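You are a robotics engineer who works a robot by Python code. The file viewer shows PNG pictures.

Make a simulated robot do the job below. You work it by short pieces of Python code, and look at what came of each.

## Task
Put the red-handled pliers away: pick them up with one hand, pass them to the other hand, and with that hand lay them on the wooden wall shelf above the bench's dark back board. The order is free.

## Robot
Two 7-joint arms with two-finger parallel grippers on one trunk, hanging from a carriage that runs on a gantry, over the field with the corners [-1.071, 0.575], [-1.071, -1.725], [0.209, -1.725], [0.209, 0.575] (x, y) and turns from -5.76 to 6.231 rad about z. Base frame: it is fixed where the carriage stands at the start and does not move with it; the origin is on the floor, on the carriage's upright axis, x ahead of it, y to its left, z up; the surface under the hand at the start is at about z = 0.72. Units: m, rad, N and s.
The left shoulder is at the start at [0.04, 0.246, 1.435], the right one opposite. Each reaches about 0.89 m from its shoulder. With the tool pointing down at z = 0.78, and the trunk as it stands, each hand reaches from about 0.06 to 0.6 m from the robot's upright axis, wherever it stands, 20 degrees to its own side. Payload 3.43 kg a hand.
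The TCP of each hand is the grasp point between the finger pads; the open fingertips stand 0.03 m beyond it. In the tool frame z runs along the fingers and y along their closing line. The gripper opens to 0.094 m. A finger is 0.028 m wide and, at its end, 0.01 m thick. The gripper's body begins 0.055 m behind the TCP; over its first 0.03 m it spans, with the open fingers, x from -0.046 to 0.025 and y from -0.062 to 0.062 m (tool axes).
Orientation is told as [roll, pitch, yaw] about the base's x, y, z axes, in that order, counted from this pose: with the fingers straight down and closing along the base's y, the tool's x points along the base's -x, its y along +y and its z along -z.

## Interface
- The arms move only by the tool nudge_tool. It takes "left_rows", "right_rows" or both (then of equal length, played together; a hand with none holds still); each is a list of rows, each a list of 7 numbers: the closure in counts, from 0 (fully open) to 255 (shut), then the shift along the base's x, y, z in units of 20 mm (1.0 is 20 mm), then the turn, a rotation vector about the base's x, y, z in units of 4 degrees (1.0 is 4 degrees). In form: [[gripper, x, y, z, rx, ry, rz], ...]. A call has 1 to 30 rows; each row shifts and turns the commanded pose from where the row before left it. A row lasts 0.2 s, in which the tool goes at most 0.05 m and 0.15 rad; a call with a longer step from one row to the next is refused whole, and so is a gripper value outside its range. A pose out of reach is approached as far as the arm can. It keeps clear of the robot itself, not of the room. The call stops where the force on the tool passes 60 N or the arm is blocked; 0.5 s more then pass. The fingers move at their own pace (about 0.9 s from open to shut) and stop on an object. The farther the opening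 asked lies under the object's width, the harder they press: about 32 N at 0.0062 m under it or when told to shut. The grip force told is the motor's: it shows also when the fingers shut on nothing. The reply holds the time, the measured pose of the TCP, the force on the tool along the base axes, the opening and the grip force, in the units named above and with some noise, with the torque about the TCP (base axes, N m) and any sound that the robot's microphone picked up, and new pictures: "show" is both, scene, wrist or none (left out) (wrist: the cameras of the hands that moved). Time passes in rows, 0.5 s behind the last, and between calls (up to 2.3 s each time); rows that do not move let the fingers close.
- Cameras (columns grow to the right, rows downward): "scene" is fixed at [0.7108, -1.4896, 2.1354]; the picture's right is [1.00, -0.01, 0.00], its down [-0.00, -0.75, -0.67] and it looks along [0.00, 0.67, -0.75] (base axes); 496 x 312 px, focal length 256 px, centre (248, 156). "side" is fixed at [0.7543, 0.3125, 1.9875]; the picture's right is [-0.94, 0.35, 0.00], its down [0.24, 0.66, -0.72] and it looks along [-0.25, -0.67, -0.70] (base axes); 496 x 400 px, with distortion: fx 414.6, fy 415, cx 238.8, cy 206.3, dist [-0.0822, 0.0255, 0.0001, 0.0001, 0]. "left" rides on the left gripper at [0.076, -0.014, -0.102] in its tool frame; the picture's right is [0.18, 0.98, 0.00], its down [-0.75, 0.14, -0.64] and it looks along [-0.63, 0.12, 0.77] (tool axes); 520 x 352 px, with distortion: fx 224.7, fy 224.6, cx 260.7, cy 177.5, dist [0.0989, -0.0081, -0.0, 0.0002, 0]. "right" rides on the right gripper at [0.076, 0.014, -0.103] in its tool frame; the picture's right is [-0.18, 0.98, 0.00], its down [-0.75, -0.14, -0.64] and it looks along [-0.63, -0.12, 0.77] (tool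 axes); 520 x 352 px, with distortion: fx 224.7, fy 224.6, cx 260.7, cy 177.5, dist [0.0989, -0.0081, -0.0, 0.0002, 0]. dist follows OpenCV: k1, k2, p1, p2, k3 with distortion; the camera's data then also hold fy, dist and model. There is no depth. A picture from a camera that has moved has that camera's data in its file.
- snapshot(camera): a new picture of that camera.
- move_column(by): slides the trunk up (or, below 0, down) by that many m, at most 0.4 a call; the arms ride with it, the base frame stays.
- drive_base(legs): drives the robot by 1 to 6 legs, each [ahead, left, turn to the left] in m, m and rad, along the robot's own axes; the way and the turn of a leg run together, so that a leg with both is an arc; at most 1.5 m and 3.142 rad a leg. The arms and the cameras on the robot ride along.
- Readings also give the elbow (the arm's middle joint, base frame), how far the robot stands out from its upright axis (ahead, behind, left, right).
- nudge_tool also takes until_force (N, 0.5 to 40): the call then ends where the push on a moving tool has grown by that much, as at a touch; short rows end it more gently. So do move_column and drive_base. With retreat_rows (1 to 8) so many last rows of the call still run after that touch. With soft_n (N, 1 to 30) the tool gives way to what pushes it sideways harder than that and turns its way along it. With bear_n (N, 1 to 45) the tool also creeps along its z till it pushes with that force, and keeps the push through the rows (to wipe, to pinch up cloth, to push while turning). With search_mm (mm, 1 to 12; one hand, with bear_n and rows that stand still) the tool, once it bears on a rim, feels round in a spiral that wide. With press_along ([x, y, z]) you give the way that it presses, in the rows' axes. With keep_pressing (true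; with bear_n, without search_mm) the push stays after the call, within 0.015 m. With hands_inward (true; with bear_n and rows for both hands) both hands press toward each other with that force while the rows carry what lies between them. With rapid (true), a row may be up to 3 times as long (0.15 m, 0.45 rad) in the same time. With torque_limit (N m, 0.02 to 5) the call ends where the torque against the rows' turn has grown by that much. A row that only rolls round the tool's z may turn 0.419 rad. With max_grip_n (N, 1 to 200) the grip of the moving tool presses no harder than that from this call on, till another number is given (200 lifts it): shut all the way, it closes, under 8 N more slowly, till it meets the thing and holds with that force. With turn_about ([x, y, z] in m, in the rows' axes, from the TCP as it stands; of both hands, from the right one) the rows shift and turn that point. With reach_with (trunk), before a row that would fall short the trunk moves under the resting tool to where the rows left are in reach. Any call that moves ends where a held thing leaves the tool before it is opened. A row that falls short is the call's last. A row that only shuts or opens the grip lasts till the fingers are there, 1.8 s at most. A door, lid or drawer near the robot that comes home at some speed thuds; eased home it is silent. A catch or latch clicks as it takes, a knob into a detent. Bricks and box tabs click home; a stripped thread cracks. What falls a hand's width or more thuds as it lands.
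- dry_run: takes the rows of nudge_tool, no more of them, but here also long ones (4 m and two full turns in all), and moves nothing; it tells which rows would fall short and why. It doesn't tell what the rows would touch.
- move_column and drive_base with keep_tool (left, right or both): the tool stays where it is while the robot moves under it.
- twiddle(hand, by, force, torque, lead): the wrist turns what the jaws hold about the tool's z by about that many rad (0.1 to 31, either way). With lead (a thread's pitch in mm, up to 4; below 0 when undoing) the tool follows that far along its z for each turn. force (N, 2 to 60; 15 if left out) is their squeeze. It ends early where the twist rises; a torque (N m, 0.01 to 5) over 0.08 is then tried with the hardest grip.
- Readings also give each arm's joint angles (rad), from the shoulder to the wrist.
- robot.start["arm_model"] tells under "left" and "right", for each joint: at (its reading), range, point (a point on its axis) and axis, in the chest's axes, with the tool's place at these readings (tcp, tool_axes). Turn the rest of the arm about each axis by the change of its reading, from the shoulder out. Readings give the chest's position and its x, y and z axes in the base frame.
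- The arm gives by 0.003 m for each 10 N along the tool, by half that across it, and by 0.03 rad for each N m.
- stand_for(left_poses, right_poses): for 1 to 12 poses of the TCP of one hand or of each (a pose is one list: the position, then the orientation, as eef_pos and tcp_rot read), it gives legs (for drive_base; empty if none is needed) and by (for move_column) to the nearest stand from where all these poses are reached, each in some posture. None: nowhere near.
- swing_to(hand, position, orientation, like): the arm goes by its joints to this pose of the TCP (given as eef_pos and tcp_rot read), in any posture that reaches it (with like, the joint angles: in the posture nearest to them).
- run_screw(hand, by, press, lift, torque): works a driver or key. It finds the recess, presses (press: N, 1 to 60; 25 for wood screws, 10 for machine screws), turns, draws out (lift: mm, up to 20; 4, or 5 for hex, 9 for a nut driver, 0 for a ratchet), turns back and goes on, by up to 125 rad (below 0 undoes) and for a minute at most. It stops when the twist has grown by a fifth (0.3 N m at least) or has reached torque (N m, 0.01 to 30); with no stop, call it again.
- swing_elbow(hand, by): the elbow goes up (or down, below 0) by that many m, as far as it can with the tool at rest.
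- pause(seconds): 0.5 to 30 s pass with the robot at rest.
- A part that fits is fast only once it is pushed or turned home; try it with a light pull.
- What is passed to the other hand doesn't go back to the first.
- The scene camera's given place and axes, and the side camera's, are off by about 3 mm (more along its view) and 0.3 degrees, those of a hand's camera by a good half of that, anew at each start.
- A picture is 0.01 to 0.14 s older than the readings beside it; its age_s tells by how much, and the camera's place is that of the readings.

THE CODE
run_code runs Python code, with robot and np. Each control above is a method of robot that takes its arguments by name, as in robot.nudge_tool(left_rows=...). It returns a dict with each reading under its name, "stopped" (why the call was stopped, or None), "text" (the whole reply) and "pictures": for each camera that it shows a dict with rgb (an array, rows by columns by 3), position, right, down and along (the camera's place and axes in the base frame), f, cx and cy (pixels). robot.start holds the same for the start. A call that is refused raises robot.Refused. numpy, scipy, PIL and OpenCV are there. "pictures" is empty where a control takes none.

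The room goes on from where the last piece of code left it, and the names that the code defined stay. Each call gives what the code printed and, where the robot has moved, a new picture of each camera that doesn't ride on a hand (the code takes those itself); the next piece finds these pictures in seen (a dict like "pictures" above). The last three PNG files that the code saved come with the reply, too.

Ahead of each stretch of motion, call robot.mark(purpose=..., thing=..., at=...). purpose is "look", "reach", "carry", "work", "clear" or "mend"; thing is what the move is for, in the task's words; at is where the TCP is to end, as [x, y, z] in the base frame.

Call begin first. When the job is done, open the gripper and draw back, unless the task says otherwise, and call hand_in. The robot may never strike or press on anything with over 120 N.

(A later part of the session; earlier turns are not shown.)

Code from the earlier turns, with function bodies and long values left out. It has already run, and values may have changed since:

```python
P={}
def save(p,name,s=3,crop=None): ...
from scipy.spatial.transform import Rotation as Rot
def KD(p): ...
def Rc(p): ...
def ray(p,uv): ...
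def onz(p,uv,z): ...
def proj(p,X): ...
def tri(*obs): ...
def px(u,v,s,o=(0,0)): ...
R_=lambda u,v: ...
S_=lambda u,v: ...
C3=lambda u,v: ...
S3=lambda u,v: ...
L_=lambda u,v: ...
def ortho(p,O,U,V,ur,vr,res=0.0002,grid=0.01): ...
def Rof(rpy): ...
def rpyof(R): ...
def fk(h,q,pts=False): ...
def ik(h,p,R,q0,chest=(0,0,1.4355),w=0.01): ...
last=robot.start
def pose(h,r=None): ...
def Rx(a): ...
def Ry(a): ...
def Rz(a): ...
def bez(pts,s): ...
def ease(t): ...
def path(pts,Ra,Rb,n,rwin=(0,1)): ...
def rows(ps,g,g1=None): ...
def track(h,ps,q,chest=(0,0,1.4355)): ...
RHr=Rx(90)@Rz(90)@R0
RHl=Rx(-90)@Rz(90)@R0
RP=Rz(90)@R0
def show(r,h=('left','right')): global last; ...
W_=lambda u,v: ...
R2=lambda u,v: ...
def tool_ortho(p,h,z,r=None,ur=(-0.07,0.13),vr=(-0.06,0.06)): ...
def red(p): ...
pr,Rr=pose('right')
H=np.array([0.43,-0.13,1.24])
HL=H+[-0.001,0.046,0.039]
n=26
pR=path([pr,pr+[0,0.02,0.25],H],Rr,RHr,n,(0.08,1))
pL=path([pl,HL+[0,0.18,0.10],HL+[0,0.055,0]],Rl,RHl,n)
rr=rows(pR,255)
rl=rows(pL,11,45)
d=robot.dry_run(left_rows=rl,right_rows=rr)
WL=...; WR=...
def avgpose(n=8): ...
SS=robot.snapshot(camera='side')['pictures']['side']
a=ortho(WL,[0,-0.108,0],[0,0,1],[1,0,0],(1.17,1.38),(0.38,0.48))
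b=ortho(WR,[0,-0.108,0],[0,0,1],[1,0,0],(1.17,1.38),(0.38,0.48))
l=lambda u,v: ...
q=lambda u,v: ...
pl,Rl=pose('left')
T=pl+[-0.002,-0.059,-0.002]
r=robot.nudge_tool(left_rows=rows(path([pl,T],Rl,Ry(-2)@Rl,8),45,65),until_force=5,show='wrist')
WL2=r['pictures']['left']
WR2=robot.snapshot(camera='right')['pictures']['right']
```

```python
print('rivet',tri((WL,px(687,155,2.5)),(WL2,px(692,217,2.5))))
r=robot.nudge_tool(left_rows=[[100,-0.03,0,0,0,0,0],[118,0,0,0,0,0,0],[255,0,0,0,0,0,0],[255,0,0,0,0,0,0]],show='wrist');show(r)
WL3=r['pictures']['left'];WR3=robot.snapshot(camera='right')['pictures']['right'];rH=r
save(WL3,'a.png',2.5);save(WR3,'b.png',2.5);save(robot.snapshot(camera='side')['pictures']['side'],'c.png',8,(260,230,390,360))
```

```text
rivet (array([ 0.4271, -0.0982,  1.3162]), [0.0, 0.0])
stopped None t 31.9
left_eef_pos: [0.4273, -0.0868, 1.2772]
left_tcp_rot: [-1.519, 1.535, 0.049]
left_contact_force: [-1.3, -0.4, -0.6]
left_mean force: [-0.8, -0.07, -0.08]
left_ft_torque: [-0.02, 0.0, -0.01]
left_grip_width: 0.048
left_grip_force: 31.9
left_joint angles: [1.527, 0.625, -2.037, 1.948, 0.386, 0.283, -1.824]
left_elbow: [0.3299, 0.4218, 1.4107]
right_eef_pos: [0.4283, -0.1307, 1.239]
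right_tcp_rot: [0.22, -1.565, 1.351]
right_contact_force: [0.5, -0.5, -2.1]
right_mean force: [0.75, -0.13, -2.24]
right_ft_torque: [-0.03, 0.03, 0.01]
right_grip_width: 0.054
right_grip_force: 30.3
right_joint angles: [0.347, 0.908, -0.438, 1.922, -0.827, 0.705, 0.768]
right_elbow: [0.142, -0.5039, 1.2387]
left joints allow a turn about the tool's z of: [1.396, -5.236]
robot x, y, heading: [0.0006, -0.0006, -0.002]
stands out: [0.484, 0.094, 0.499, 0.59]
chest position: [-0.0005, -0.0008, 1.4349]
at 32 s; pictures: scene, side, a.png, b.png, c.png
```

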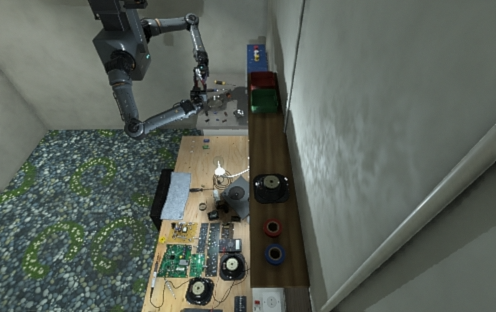

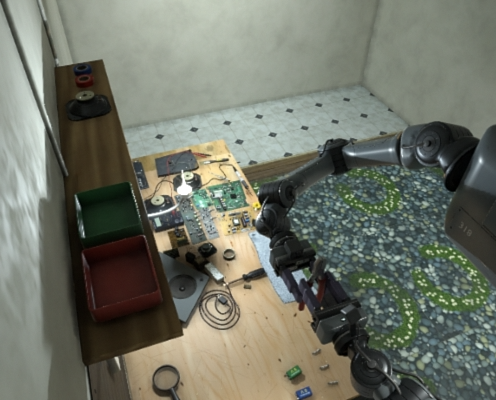

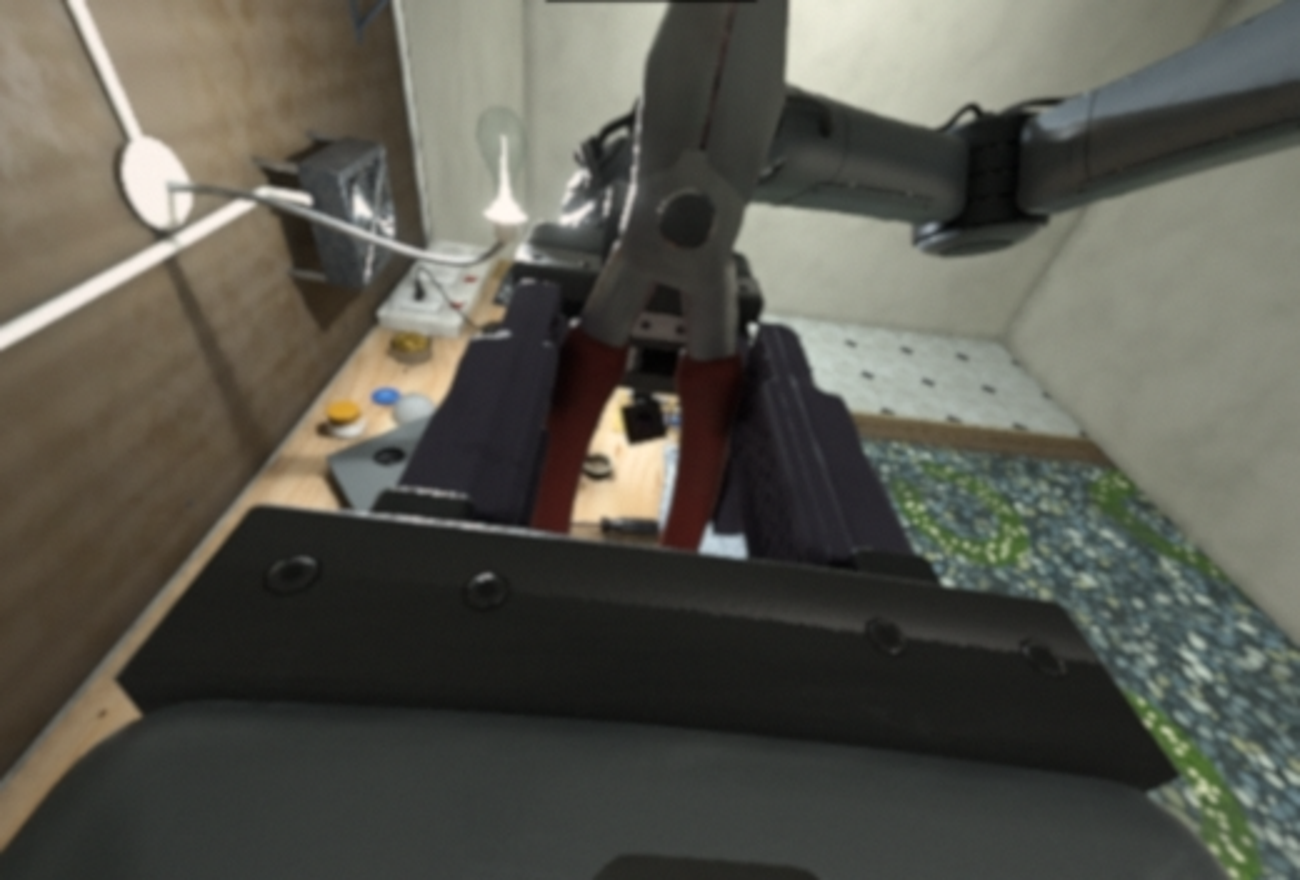

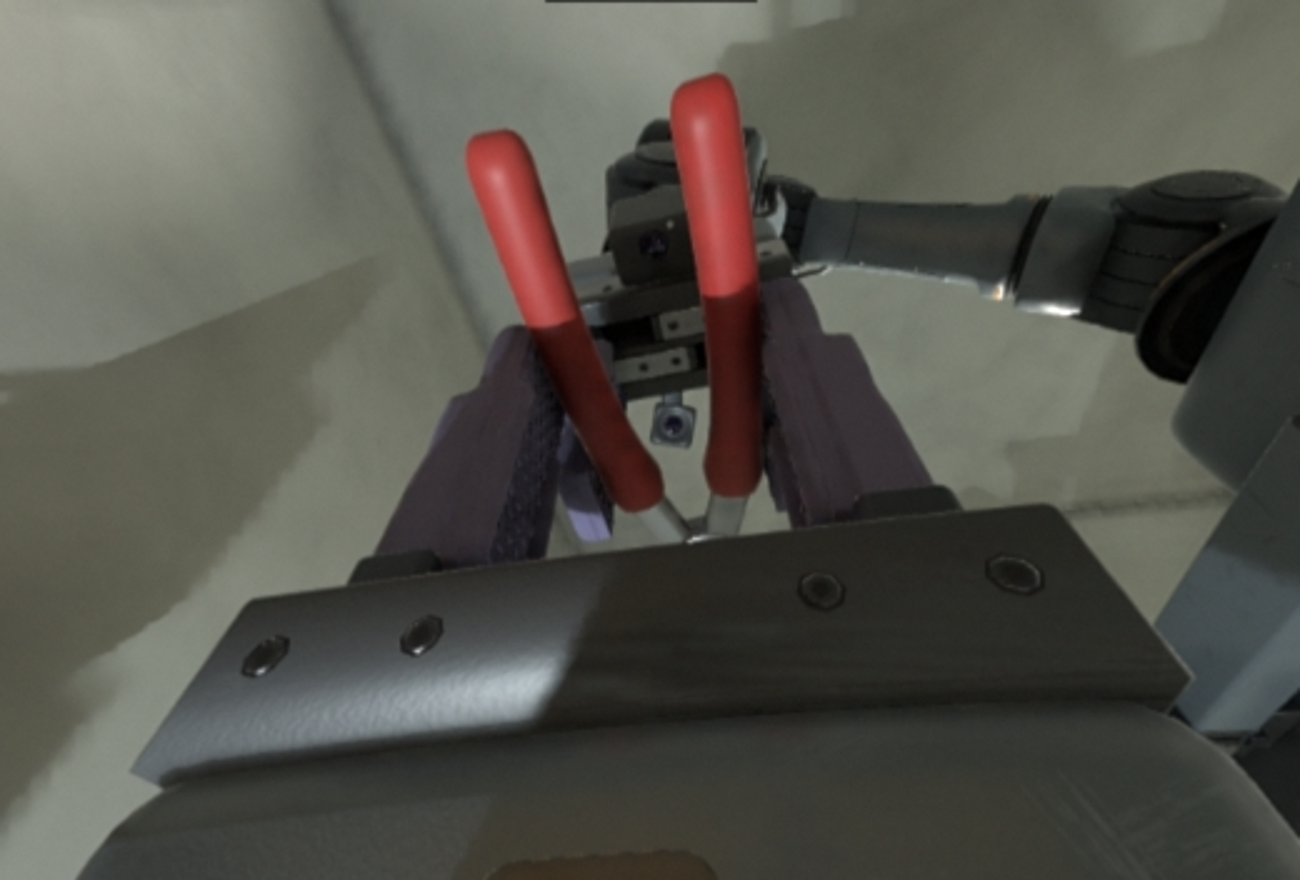

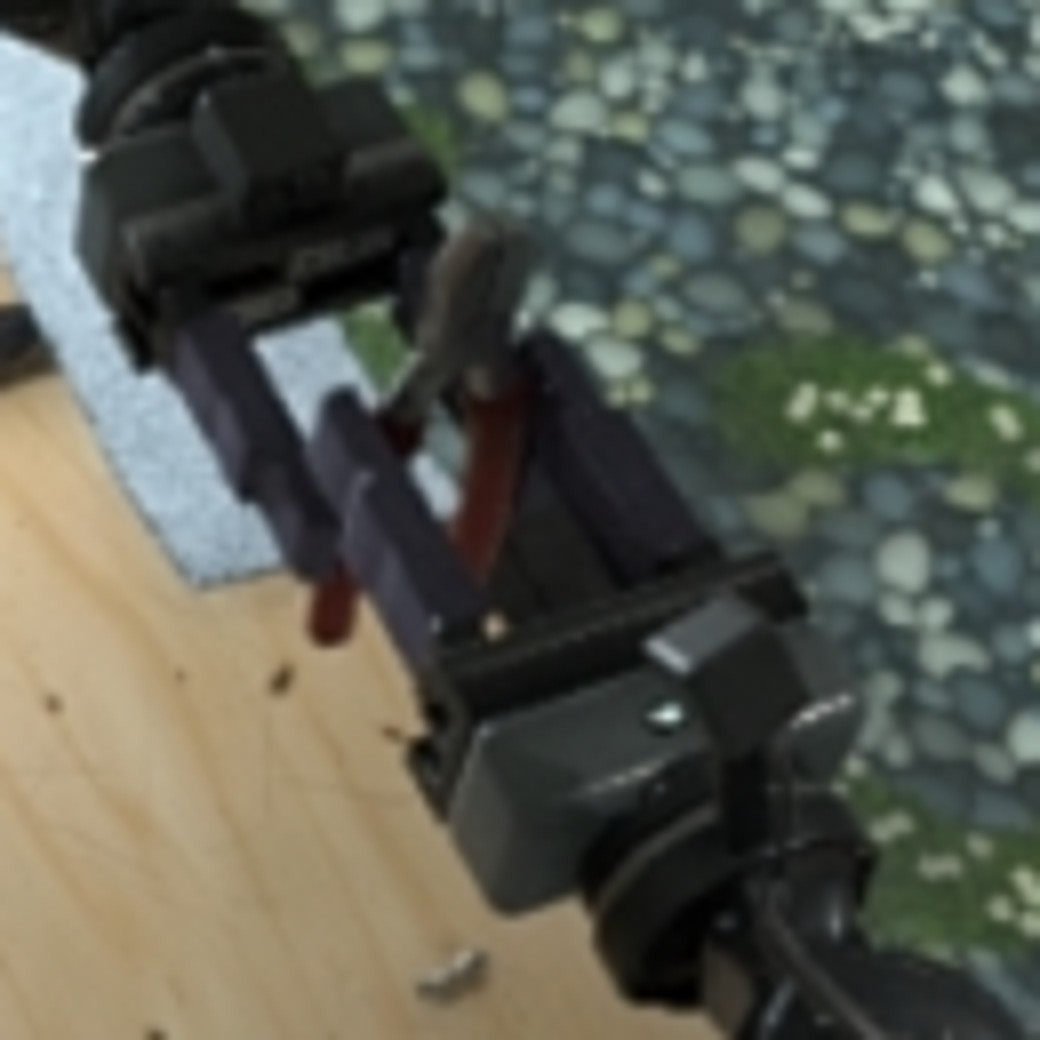

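```python
print('bulb top',tri((WL,px(510,93,2.5)),C3(655,469)),'bulb base',tri((WL,px(511,197,2.5)),C3(659,514),S3(553,568)))
pr,Rr=pose('right');pl,Rl=pose('left')
pR=path([pr,pr+[0,-0.12,0],[0.28,-0.26,1.22]],Rr,Rr,12)
print(robot.dry_run(right_rows=rows(pR,0))['text'])
for yr in(0.0,0.06,0.12):
  for up in (0,0.15):
    A=np.array([0.48,yr-0.02,1.42-up]);B=np.array([0.595,yr,1.336-up])
    ps=path([pl,A],Rl,RP,14)+path([A,B+[0,0,0.09],B],RP,RP,10)[1:]
    print(yr,up,robot.dry_run(left_rows=rows(ps,255),right_rows=rows(pR,0)+[[0,0,0,0,0,0,0]]*12)['text'])
    if yr==0.06: track('left',ps,last['left_joint angles'])
```

```text
bulb top (array([ 0.5732, -0.6638,  1.211 ]), [0.0024, 0.0024]) bulb base (array([ 0.5739, -0.6718,  1.1027]), [0.002, 0.0052, 0.0038])
every row is in reach
0.0 0 every row is in reach
0.0 0.15 every row is in reach
0.06 0 every row is in reach
0 [ 1.53  0.62 -2.04  1.95  0.39  0.28 -1.82] 0.0 0.53 [0.33 0.42 1.41]
4 [ 1.81  0.67 -2.06  2.03  0.08  0.25 -1.66] 0.0 0.49 [0.32 0.44 1.49]
8 [ 2.31  0.5  -2.09  1.91 -0.51  0.57 -1.42] 0.0 0.47 [0.28 0.38 1.63]
12 [ 2.59  0.12 -2.28  1.65 -0.83  0.97 -1.58] 0.0 0.29 [0.24 0.26 1.71]
16 [ 2.6   0.02 -2.38  1.53 -0.85  1.05 -1.67] 0.0 0.19 [0.24 0.23 1.71]
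20 [ 2.42 -0.09 -2.55  1.24 -0.78  1.12 -1.78] 0.0 0.01 [0.28 0.2  1.67]
24 [ 2.33 -0.09 -2.55  1.23 -0.75  1.03 -1.77] 0.0 0.01 [0.3  0.2  1.65]
0.06 0.15 every row is in reach
0 [ 1.53  0.62 -2.04  1.95  0.39  0.28 -1.82] 0.0 0.53 [0.33 0.42 1.41]
4 [ 1.76  0.66 -2.08  2.01  0.11  0.24 -1.71] 0.0 0.48 [0.32 0.43 1.47]
8 [ 2.16  0.48 -2.17  1.94 -0.44  0.39 -1.5 ] 0.0 0.4 [0.31 0.38 1.59]
12 [ 2.33  0.15 -2.28  1.77 -0.77  0.62 -1.51] 0.0 0.29 [0.3  0.27 1.65]
16 [ 2.32  0.07 -2.34  1.67 -0.81  0.69 -1.57] 0.0 0.23 [0.3  0.25 1.65]
20 [ 2.17 -0.03 -2.48  1.34 -0.76  0.78 -1.73] 0.0 0.08 [0.33 0.22 1.61]
24 [ 2.06 -0.06 -2.52  1.26 -0.72  0.73 -1.74] 0.0 0.04 [0.35 0.21 1.57]
0.12 0 every row is in reach
0.12 0.15 every row is in reach
at 32 s; pictures: scene, side
```

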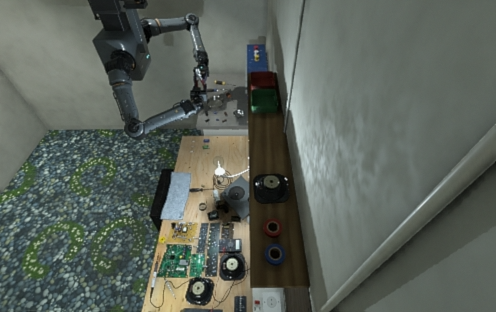

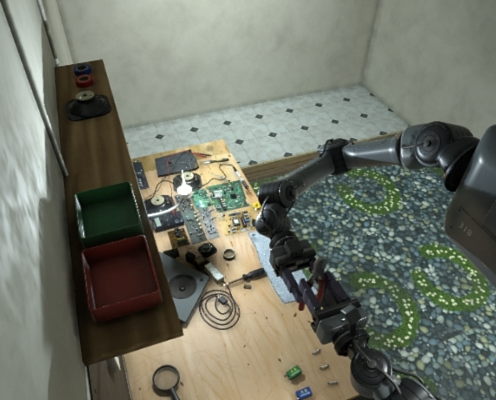

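```python
robot.mark(purpose='clear',thing='red-handled pliers',at=[0.28,-0.26,1.22])
r=robot.nudge_tool(right_rows=[[20,0,0,0,0,0,0]]+rows(pR,20));show(r)
WL4=robot.snapshot(camera='left')['pictures']['left'];save(WL4,'a.png',2)
if r['stopped'] is None and abs(r['left_grip_width']-0.048)<0.0015:
    pl,Rl=pose('left');A=np.array([0.47,0.07,1.42])
    robot.mark(purpose='carry',thing='red-handled pliers',at=[0.80,-0.65,1.336])
    r=robot.nudge_tool(left_rows=rows(path([pl,A],Rl,RP,19),255),show='wrist');show(r)
    WL5=r['pictures']['left'];save(WL5,'b.png',2.5)
```

```text
stopped None t 35.3
left_eef_pos: [0.4274, -0.0868, 1.2768]
left_tcp_rot: [-1.474, 1.535, 0.093]
left_contact_force: [0.2, -0.3, 0.2]
left_ft_torque: [0.05, 0.01, -0.02]
left_grip_width: 0.048
left_grip_force: 31.9
left_joint angles: [1.527, 0.625, -2.037, 1.948, 0.386, 0.283, -1.824]
left_elbow: [0.3299, 0.4218, 1.4107]
right_eef_pos: [0.2804, -0.2603, 1.2196]
right_tcp_rot: [0.087, -1.566, 1.482]
right_contact_force: [-0.7, 0.0, -0.3]
right_ft_torque: [0.03, -0.01, -0.01]
right_grip_width: 0.0871
right_grip_force: 0.0
right_joint angles: [-0.775, 1.152, 0.459, 2.149, -0.808, 1.037, 0.557]
right_elbow: [-0.0251, -0.5601, 1.3291]
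right joints allow a turn about the tool's z of: [2.618, -3.665]
robot x, y, heading: [0.0006, -0.0006, -0.002]
stands out: [0.477, 0.099, 0.499, 0.639]
chest position: [-0.0005, -0.0008, 1.4349]
stopped None t 39.3
left_eef_pos: [0.4703, 0.07, 1.4196]
left_tcp_rot: [-0.006, 0.003, 1.573]
left_contact_force: [-0.8, 0.1, -2.2]
left_ft_torque: [-0.01, -0.01, -0.01]
left_grip_width: 0.048
left_grip_force: 32.1
left_joint angles: [2.578, 0.182, -2.224, 1.669, -1.058, 0.932, -1.737]
left_elbow: [0.235, 0.2842, 1.7112]
right_eef_pos: [0.2808, -0.2603, 1.2195]
right_tcp_rot: [0.258, -1.564, 1.312]
right_contact_force: [0.5, -0.3, 0.7]
right_ft_torque: [-0.03, -0.02, 0.0]
right_grip_width: 0.0871
right_grip_force: 0.0
right_joint angles: [-0.771, 1.155, 0.456, 2.147, -0.808, 1.038, 0.559]
right_elbow: [-0.0269, -0.56, 1.3269]
left joints allow a turn about the tool's z of: [1.571, -4.887]
robot x, y, heading: [0.0006, -0.0006, -0.002]
stands out: [0.518, 0.099, 0.356, 0.639]
chest position: [-0.0005, -0.0008, 1.4348]
at 39 s; pictures: scene, side, a.png, b.png
```

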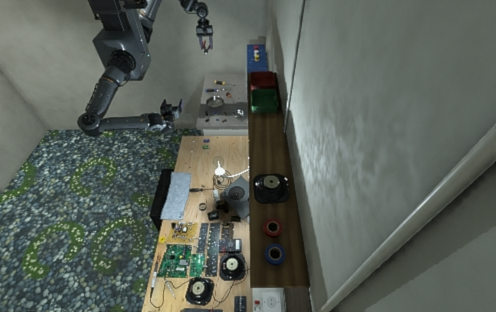

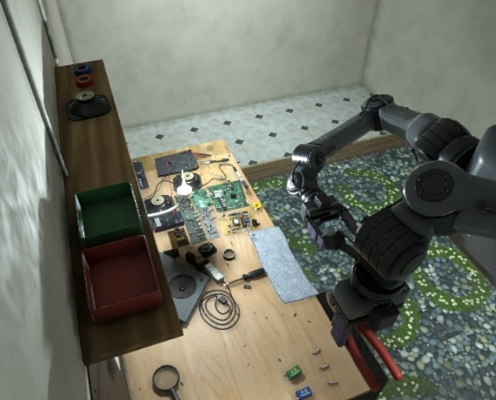

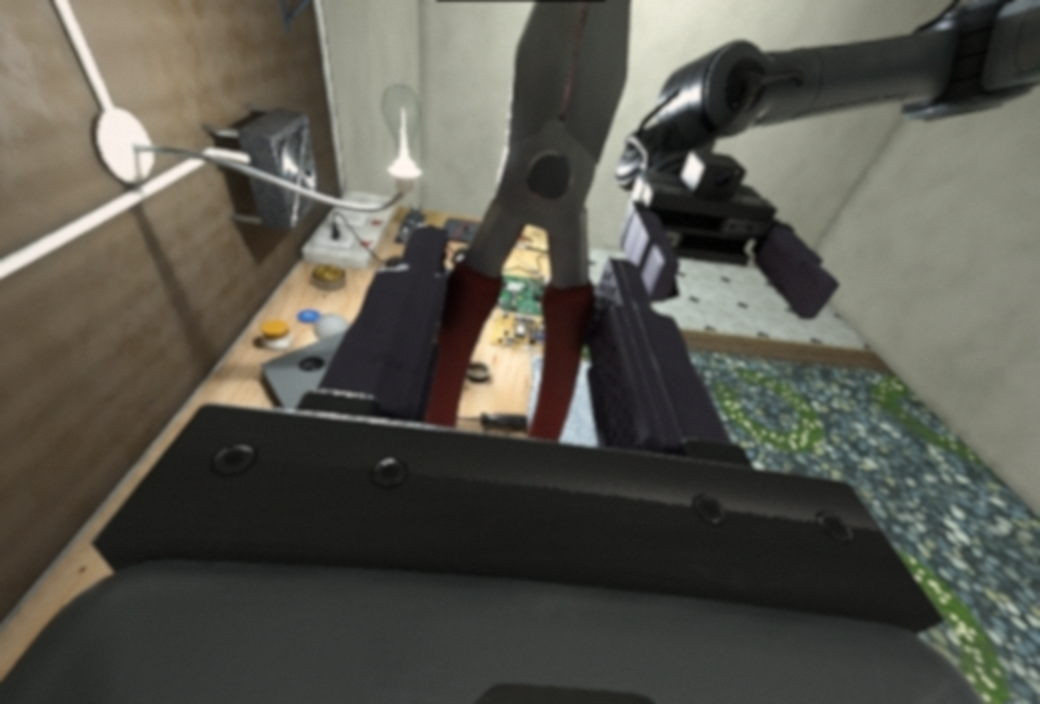

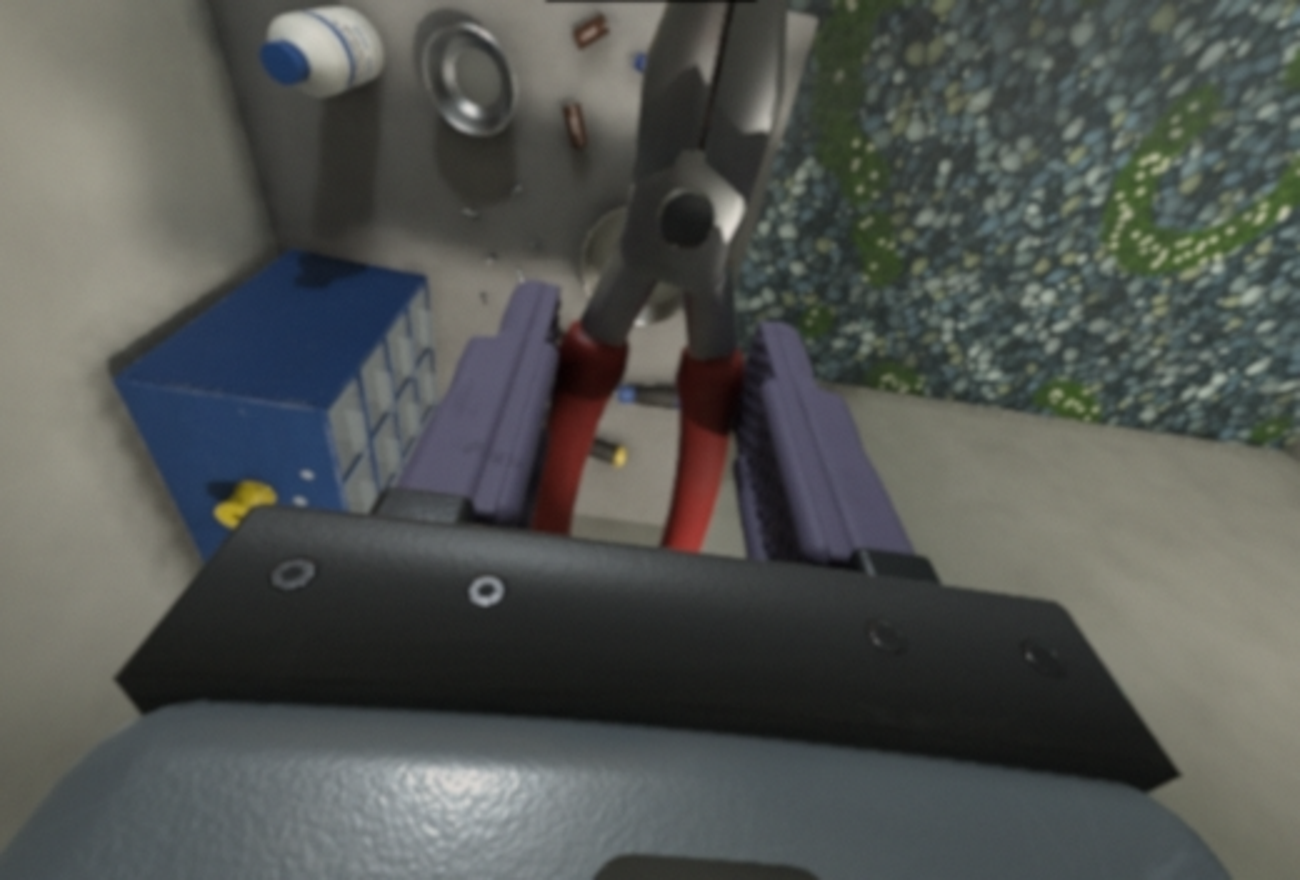

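```python
print('speaker edge',onz(P['side'],px(215,361,3),1.305),onz(P['scene'],px(815,523,3),1.308),'bin',onz(P['scene'],px(795,339,3),1.305))
robot.mark(purpose='carry',thing='red-handled pliers',at=[0.80,-0.66,1.336])
r=robot.drive_base(legs=[[0.2,-0.76,0.0]]);show(r)
WL6=robot.snapshot(camera='left')['pictures']['left'];save(WL6,'a.png',2.5)
save(robot.snapshot(camera='side')['pictures']['side'],'b.png',3)
```

```text
speaker edge [ 0.8623 -0.8755  1.305 ] [ 0.8098 -0.8505  1.308 ] bin [ 0.8025 -0.4524  1.305 ]
stopped None t 43.6
left_eef_pos: [0.667, -0.6947, 1.4201]
left_tcp_rot: [-0.009, 0.004, 1.564]
left_contact_force: [0.5, -0.6, -2.1]
left_ft_torque: [-0.06, -0.01, 0.03]
left_grip_width: 0.048
left_grip_force: 32.3
left_joint angles: [2.578, 0.18, -2.225, 1.667, -1.058, 0.934, -1.737]
left_elbow: [0.4343, -0.4821, 1.7109]
right_eef_pos: [0.4725, -1.0228, 1.2208]
right_tcp_rot: [0.193, -1.565, 1.368]
right_contact_force: [-0.2, -0.6, 0.0]
right_ft_torque: [-0.02, 0.01, -0.01]
right_grip_width: 0.0871
right_grip_force: 0.0
right_joint angles: [-0.773, 1.155, 0.457, 2.147, -0.808, 1.038, 0.557]
right_elbow: [0.1659, -1.321, 1.3258]
robot x, y, heading: [0.196, -0.7633, -0.011]
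stands out: [0.518, 0.099, 0.356, 0.639]
chest position: [0.1957, -0.7611, 1.4363]
at 44 s; pictures: scene, side, a.png, b.png
```

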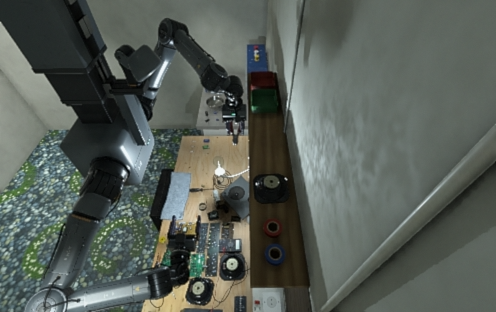

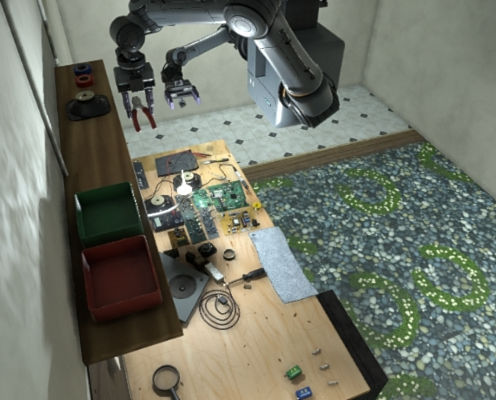

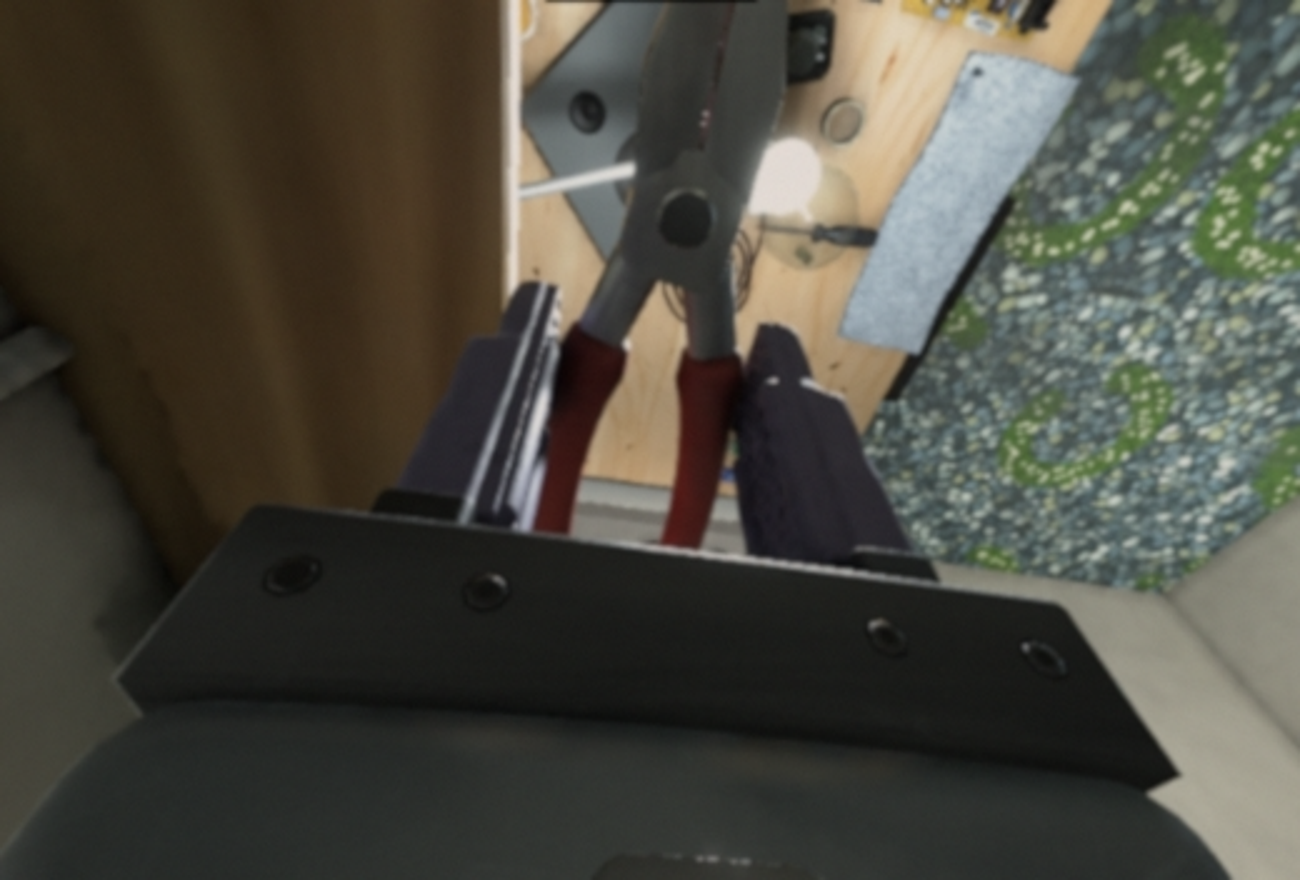

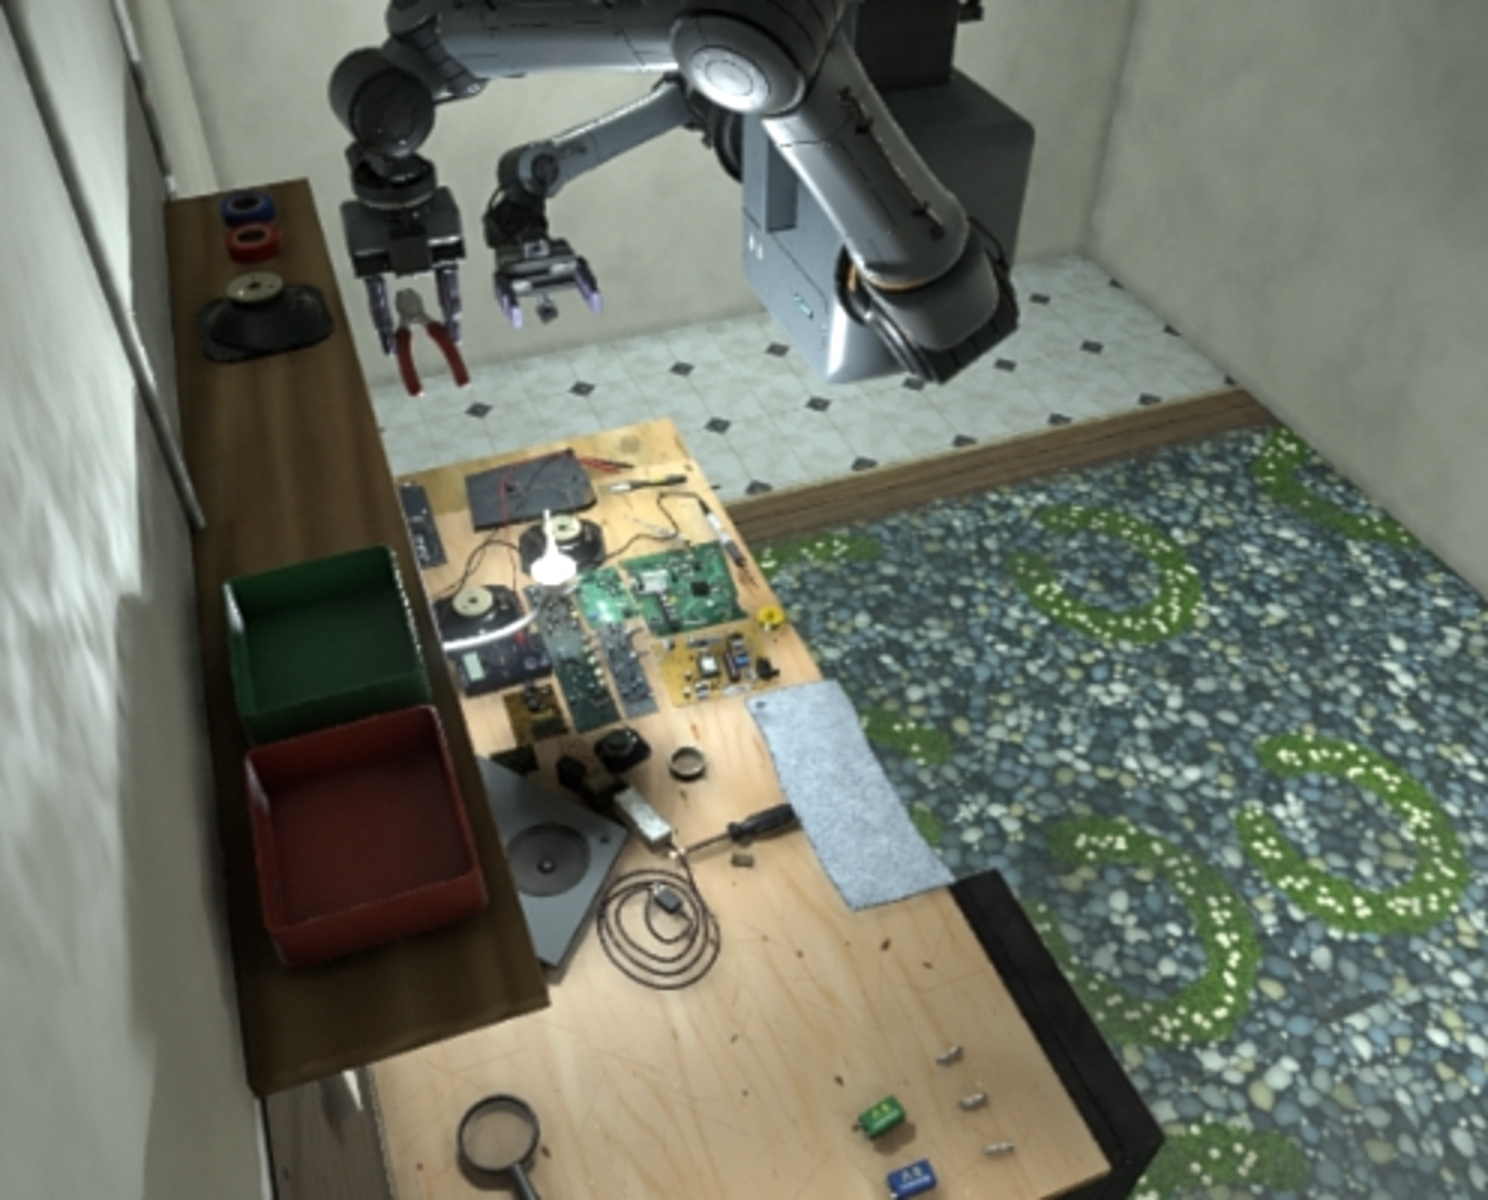

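```python
print('front edge',onz(WL6,px(502,150,2.5),1.305),'pipe',tri((WL6,px(55,341,2.5)),S3(199,525),C3(855,397)))
pl,Rl=pose('left');B=np.array([0.797,-0.665,1.36])
ps=path([pl,B+[0,0,0.06],B],Rl,RP,11)
dn=[[255,0,0,-0.003/0.02,0,0,0]]*13
d=robot.dry_run(left_rows=rows(ps,255)+dn);print(d['text'])
if 'every row is in reach' in d['text']:
    robot.mark(purpose='carry',thing='red-handled pliers',at=[0.797,-0.665,1.335])
    r=robot.nudge_tool(left_rows=rows(ps,255));show(r,('left',))
    if r['stopped'] is None and np.linalg.norm(np.array(r['left_contact_force'])-[0,0,-2])<3.5 and np.linalg.norm(pose('left')[0]-B)<0.006:
        r=robot.nudge_tool(left_rows=dn,until_force=3,show='wrist');show(r,('left',))
        WL7=r['pictures']['left'];save(WL7,'a.png',2.5)
    save(robot.snapshot(camera='side')['pictures']['side'],'b.png',8,(50,80,160,190))
    save(robot.snapshot(camera='scene')['pictures']['scene'],'c.png',8,(225,95,315,185))
```

```text
front edge [ 0.7236 -0.7113  1.305 ] pipe (array([ 0.8912, -0.6041,  1.3103]), [0.0022, 0.0012, 0.0023])
every row is in reach
stopped None t 46.1
left_eef_pos: [0.7972, -0.6657, 1.3585]
left_tcp_rot: [-0.003, 0.001, 1.574]
left_contact_force: [1.2, 0.2, -1.8]
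left_ft_torque: [-0.03, -0.01, 0.01]
left_grip_width: 0.048
left_grip_force: 31.8
left_joint angles: [2.264, 0.012, -2.396, 1.126, -1.159, 0.956, -2.115]
left_elbow: [0.5103, -0.5341, 1.6328]
left joints allow a turn about the tool's z of: [1.047, -5.236]
robot x, y, heading: [0.1961, -0.7636, -0.011]
stands out: [0.654, 0.099, 0.317, 0.639]
chest position: [0.1958, -0.7609, 1.4352]
stopped stopped in row 9 (left hand): the force on the tool changed by as much as was asked; the commanded pose now lies on the row's line, as far along as the tool got t 48.3
left_eef_pos: [0.7954, -0.6648, 1.3411]
left_tcp_rot: [-0.003, 0.001, 1.574]
left_contact_force: [-0.1, 0.5, -2.6]
left_ft_torque: [-0.03, 0.0, 0.04]
left_grip_width: 0.048
left_grip_force: 31.7
left_joint angles: [2.238, 0.035, -2.374, 1.159, -1.14, 0.904, -2.086]
left_elbow: [0.5193, -0.528, 1.6285]
left joints allow a turn about the tool's z of: [1.047, -5.236]
robot x, y, heading: [0.1961, -0.7636, -0.011]
stands out: [0.654, 0.099, 0.319, 0.639]
chest position: [0.1959, -0.7609, 1.4351]
stopped in row 9 (left hand): the force on the tool changed by as much as was asked; the commanded pose now lies on the row's line, as far along as the tool got
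at 48 s; pictures: scene, side, a.png, b.png, c.png
```

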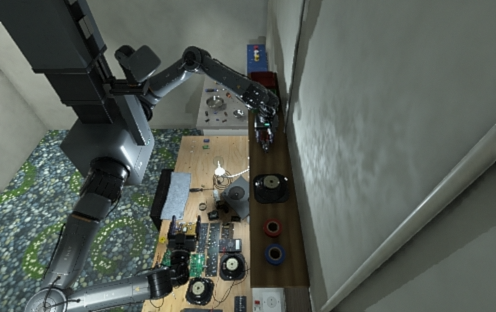

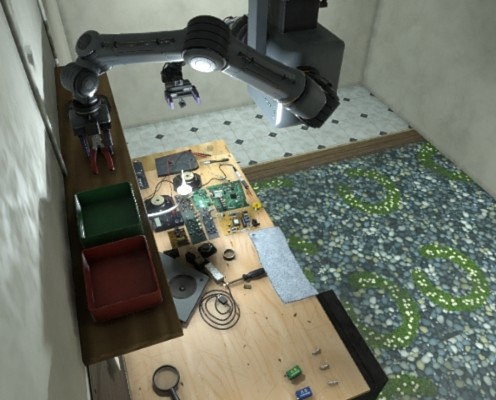

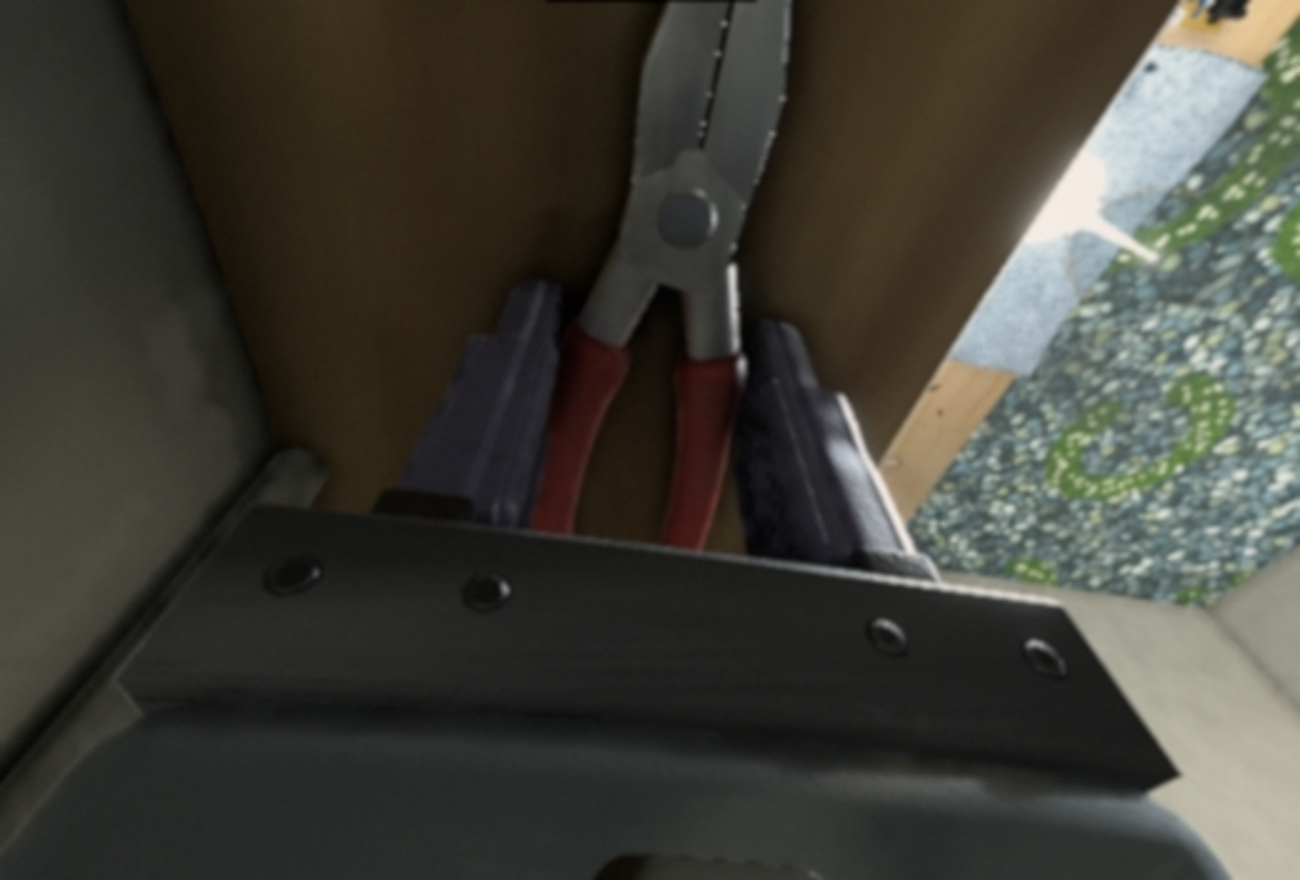

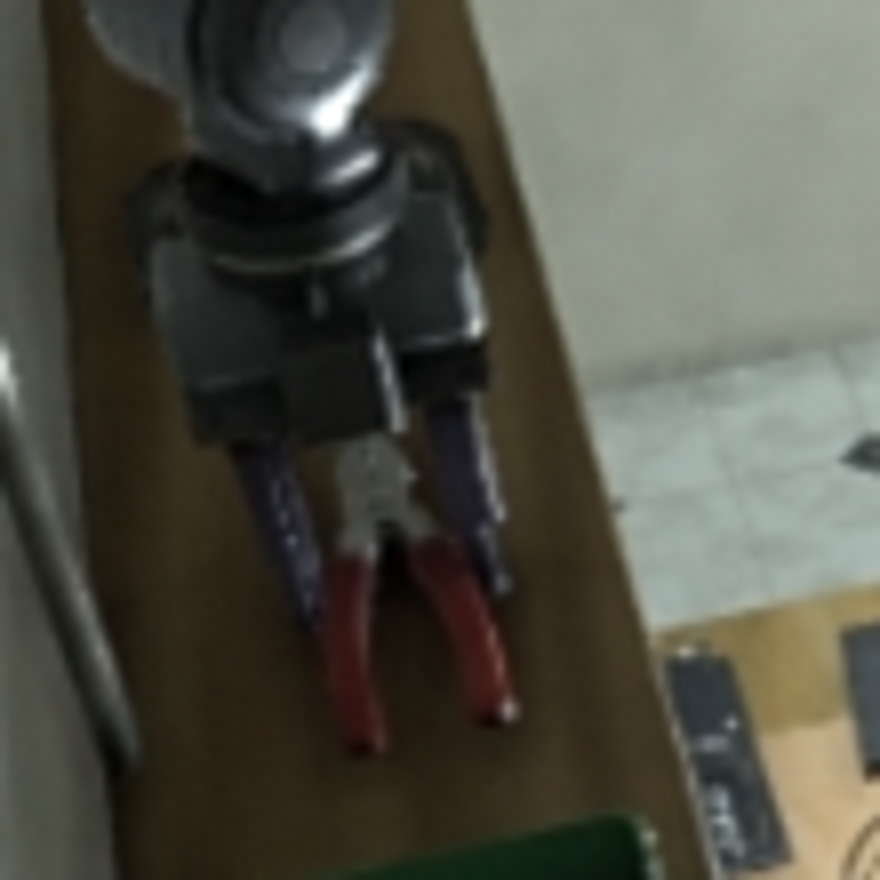

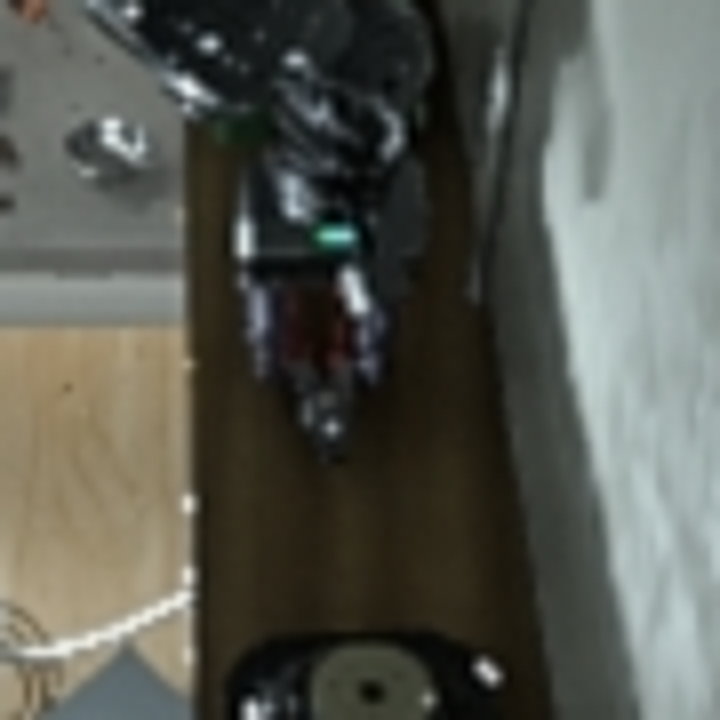

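```python
pl,Rl=pose('left');E=np.array([0.62,-0.66,1.45])
robot.mark(purpose='clear',thing='red-handled pliers',at=[float(x) for x in E])
op=[[122,0,0,-0.05,0,0,0],[105,0,0,0,0,0,0],[55,0,0,0,0,0,0]]
up=rows(path([pl,pl+[0,0,0.09],pl+[-0.05,0,0.11],E],Rl,Rl,13),55)
d=robot.dry_run(left_rows=op+up);print(d['text'])
if 'every row is in reach' in d['text']:
    r=robot.nudge_tool(left_rows=op+up,show='wrist');show(r)
    WL8=r['pictures']['left'];save(WL8,'a.png',2.5)
    F={c:robot.snapshot(camera=c)['pictures'][c] for c in('side','scene')}
    save(F['side'],'b.png',3);save(F['scene'],'c.png',3)
```

```text
every row is in reach
stopped None t 53.0
left_eef_pos: [0.6193, -0.6602, 1.4483]
left_tcp_rot: [-0.003, 0.001, 1.574]
left_contact_force: [0.3, 0.1, -0.1]
left_ft_torque: [-0.03, 0.01, -0.01]
left_grip_width: 0.0733
left_grip_force: 0.0
left_joint angles: [2.632, 0.337, -2.101, 1.808, -1.241, 0.927, -1.777]
left_elbow: [0.4111, -0.4323, 1.7148]
right_eef_pos: [0.4725, -1.0233, 1.2208]
right_tcp_rot: [0.217, -1.564, 1.346]
right_contact_force: [0.2, -0.2, -0.5]
right_ft_torque: [0.0, -0.02, 0.02]
right_grip_width: 0.0871
right_grip_force: 0.0
right_joint angles: [-0.773, 1.154, 0.459, 2.149, -0.81, 1.038, 0.559]
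right_elbow: [0.1632, -1.3223, 1.3245]
left joints allow a turn about the tool's z of: [1.571, -4.712]
robot x, y, heading: [0.1961, -0.7636, -0.011]
stands out: [0.475, 0.099, 0.405, 0.639]
chest position: [0.196, -0.7609, 1.4353]
at 53 s; pictures: scene, side, a.png, b.png, c.png
```

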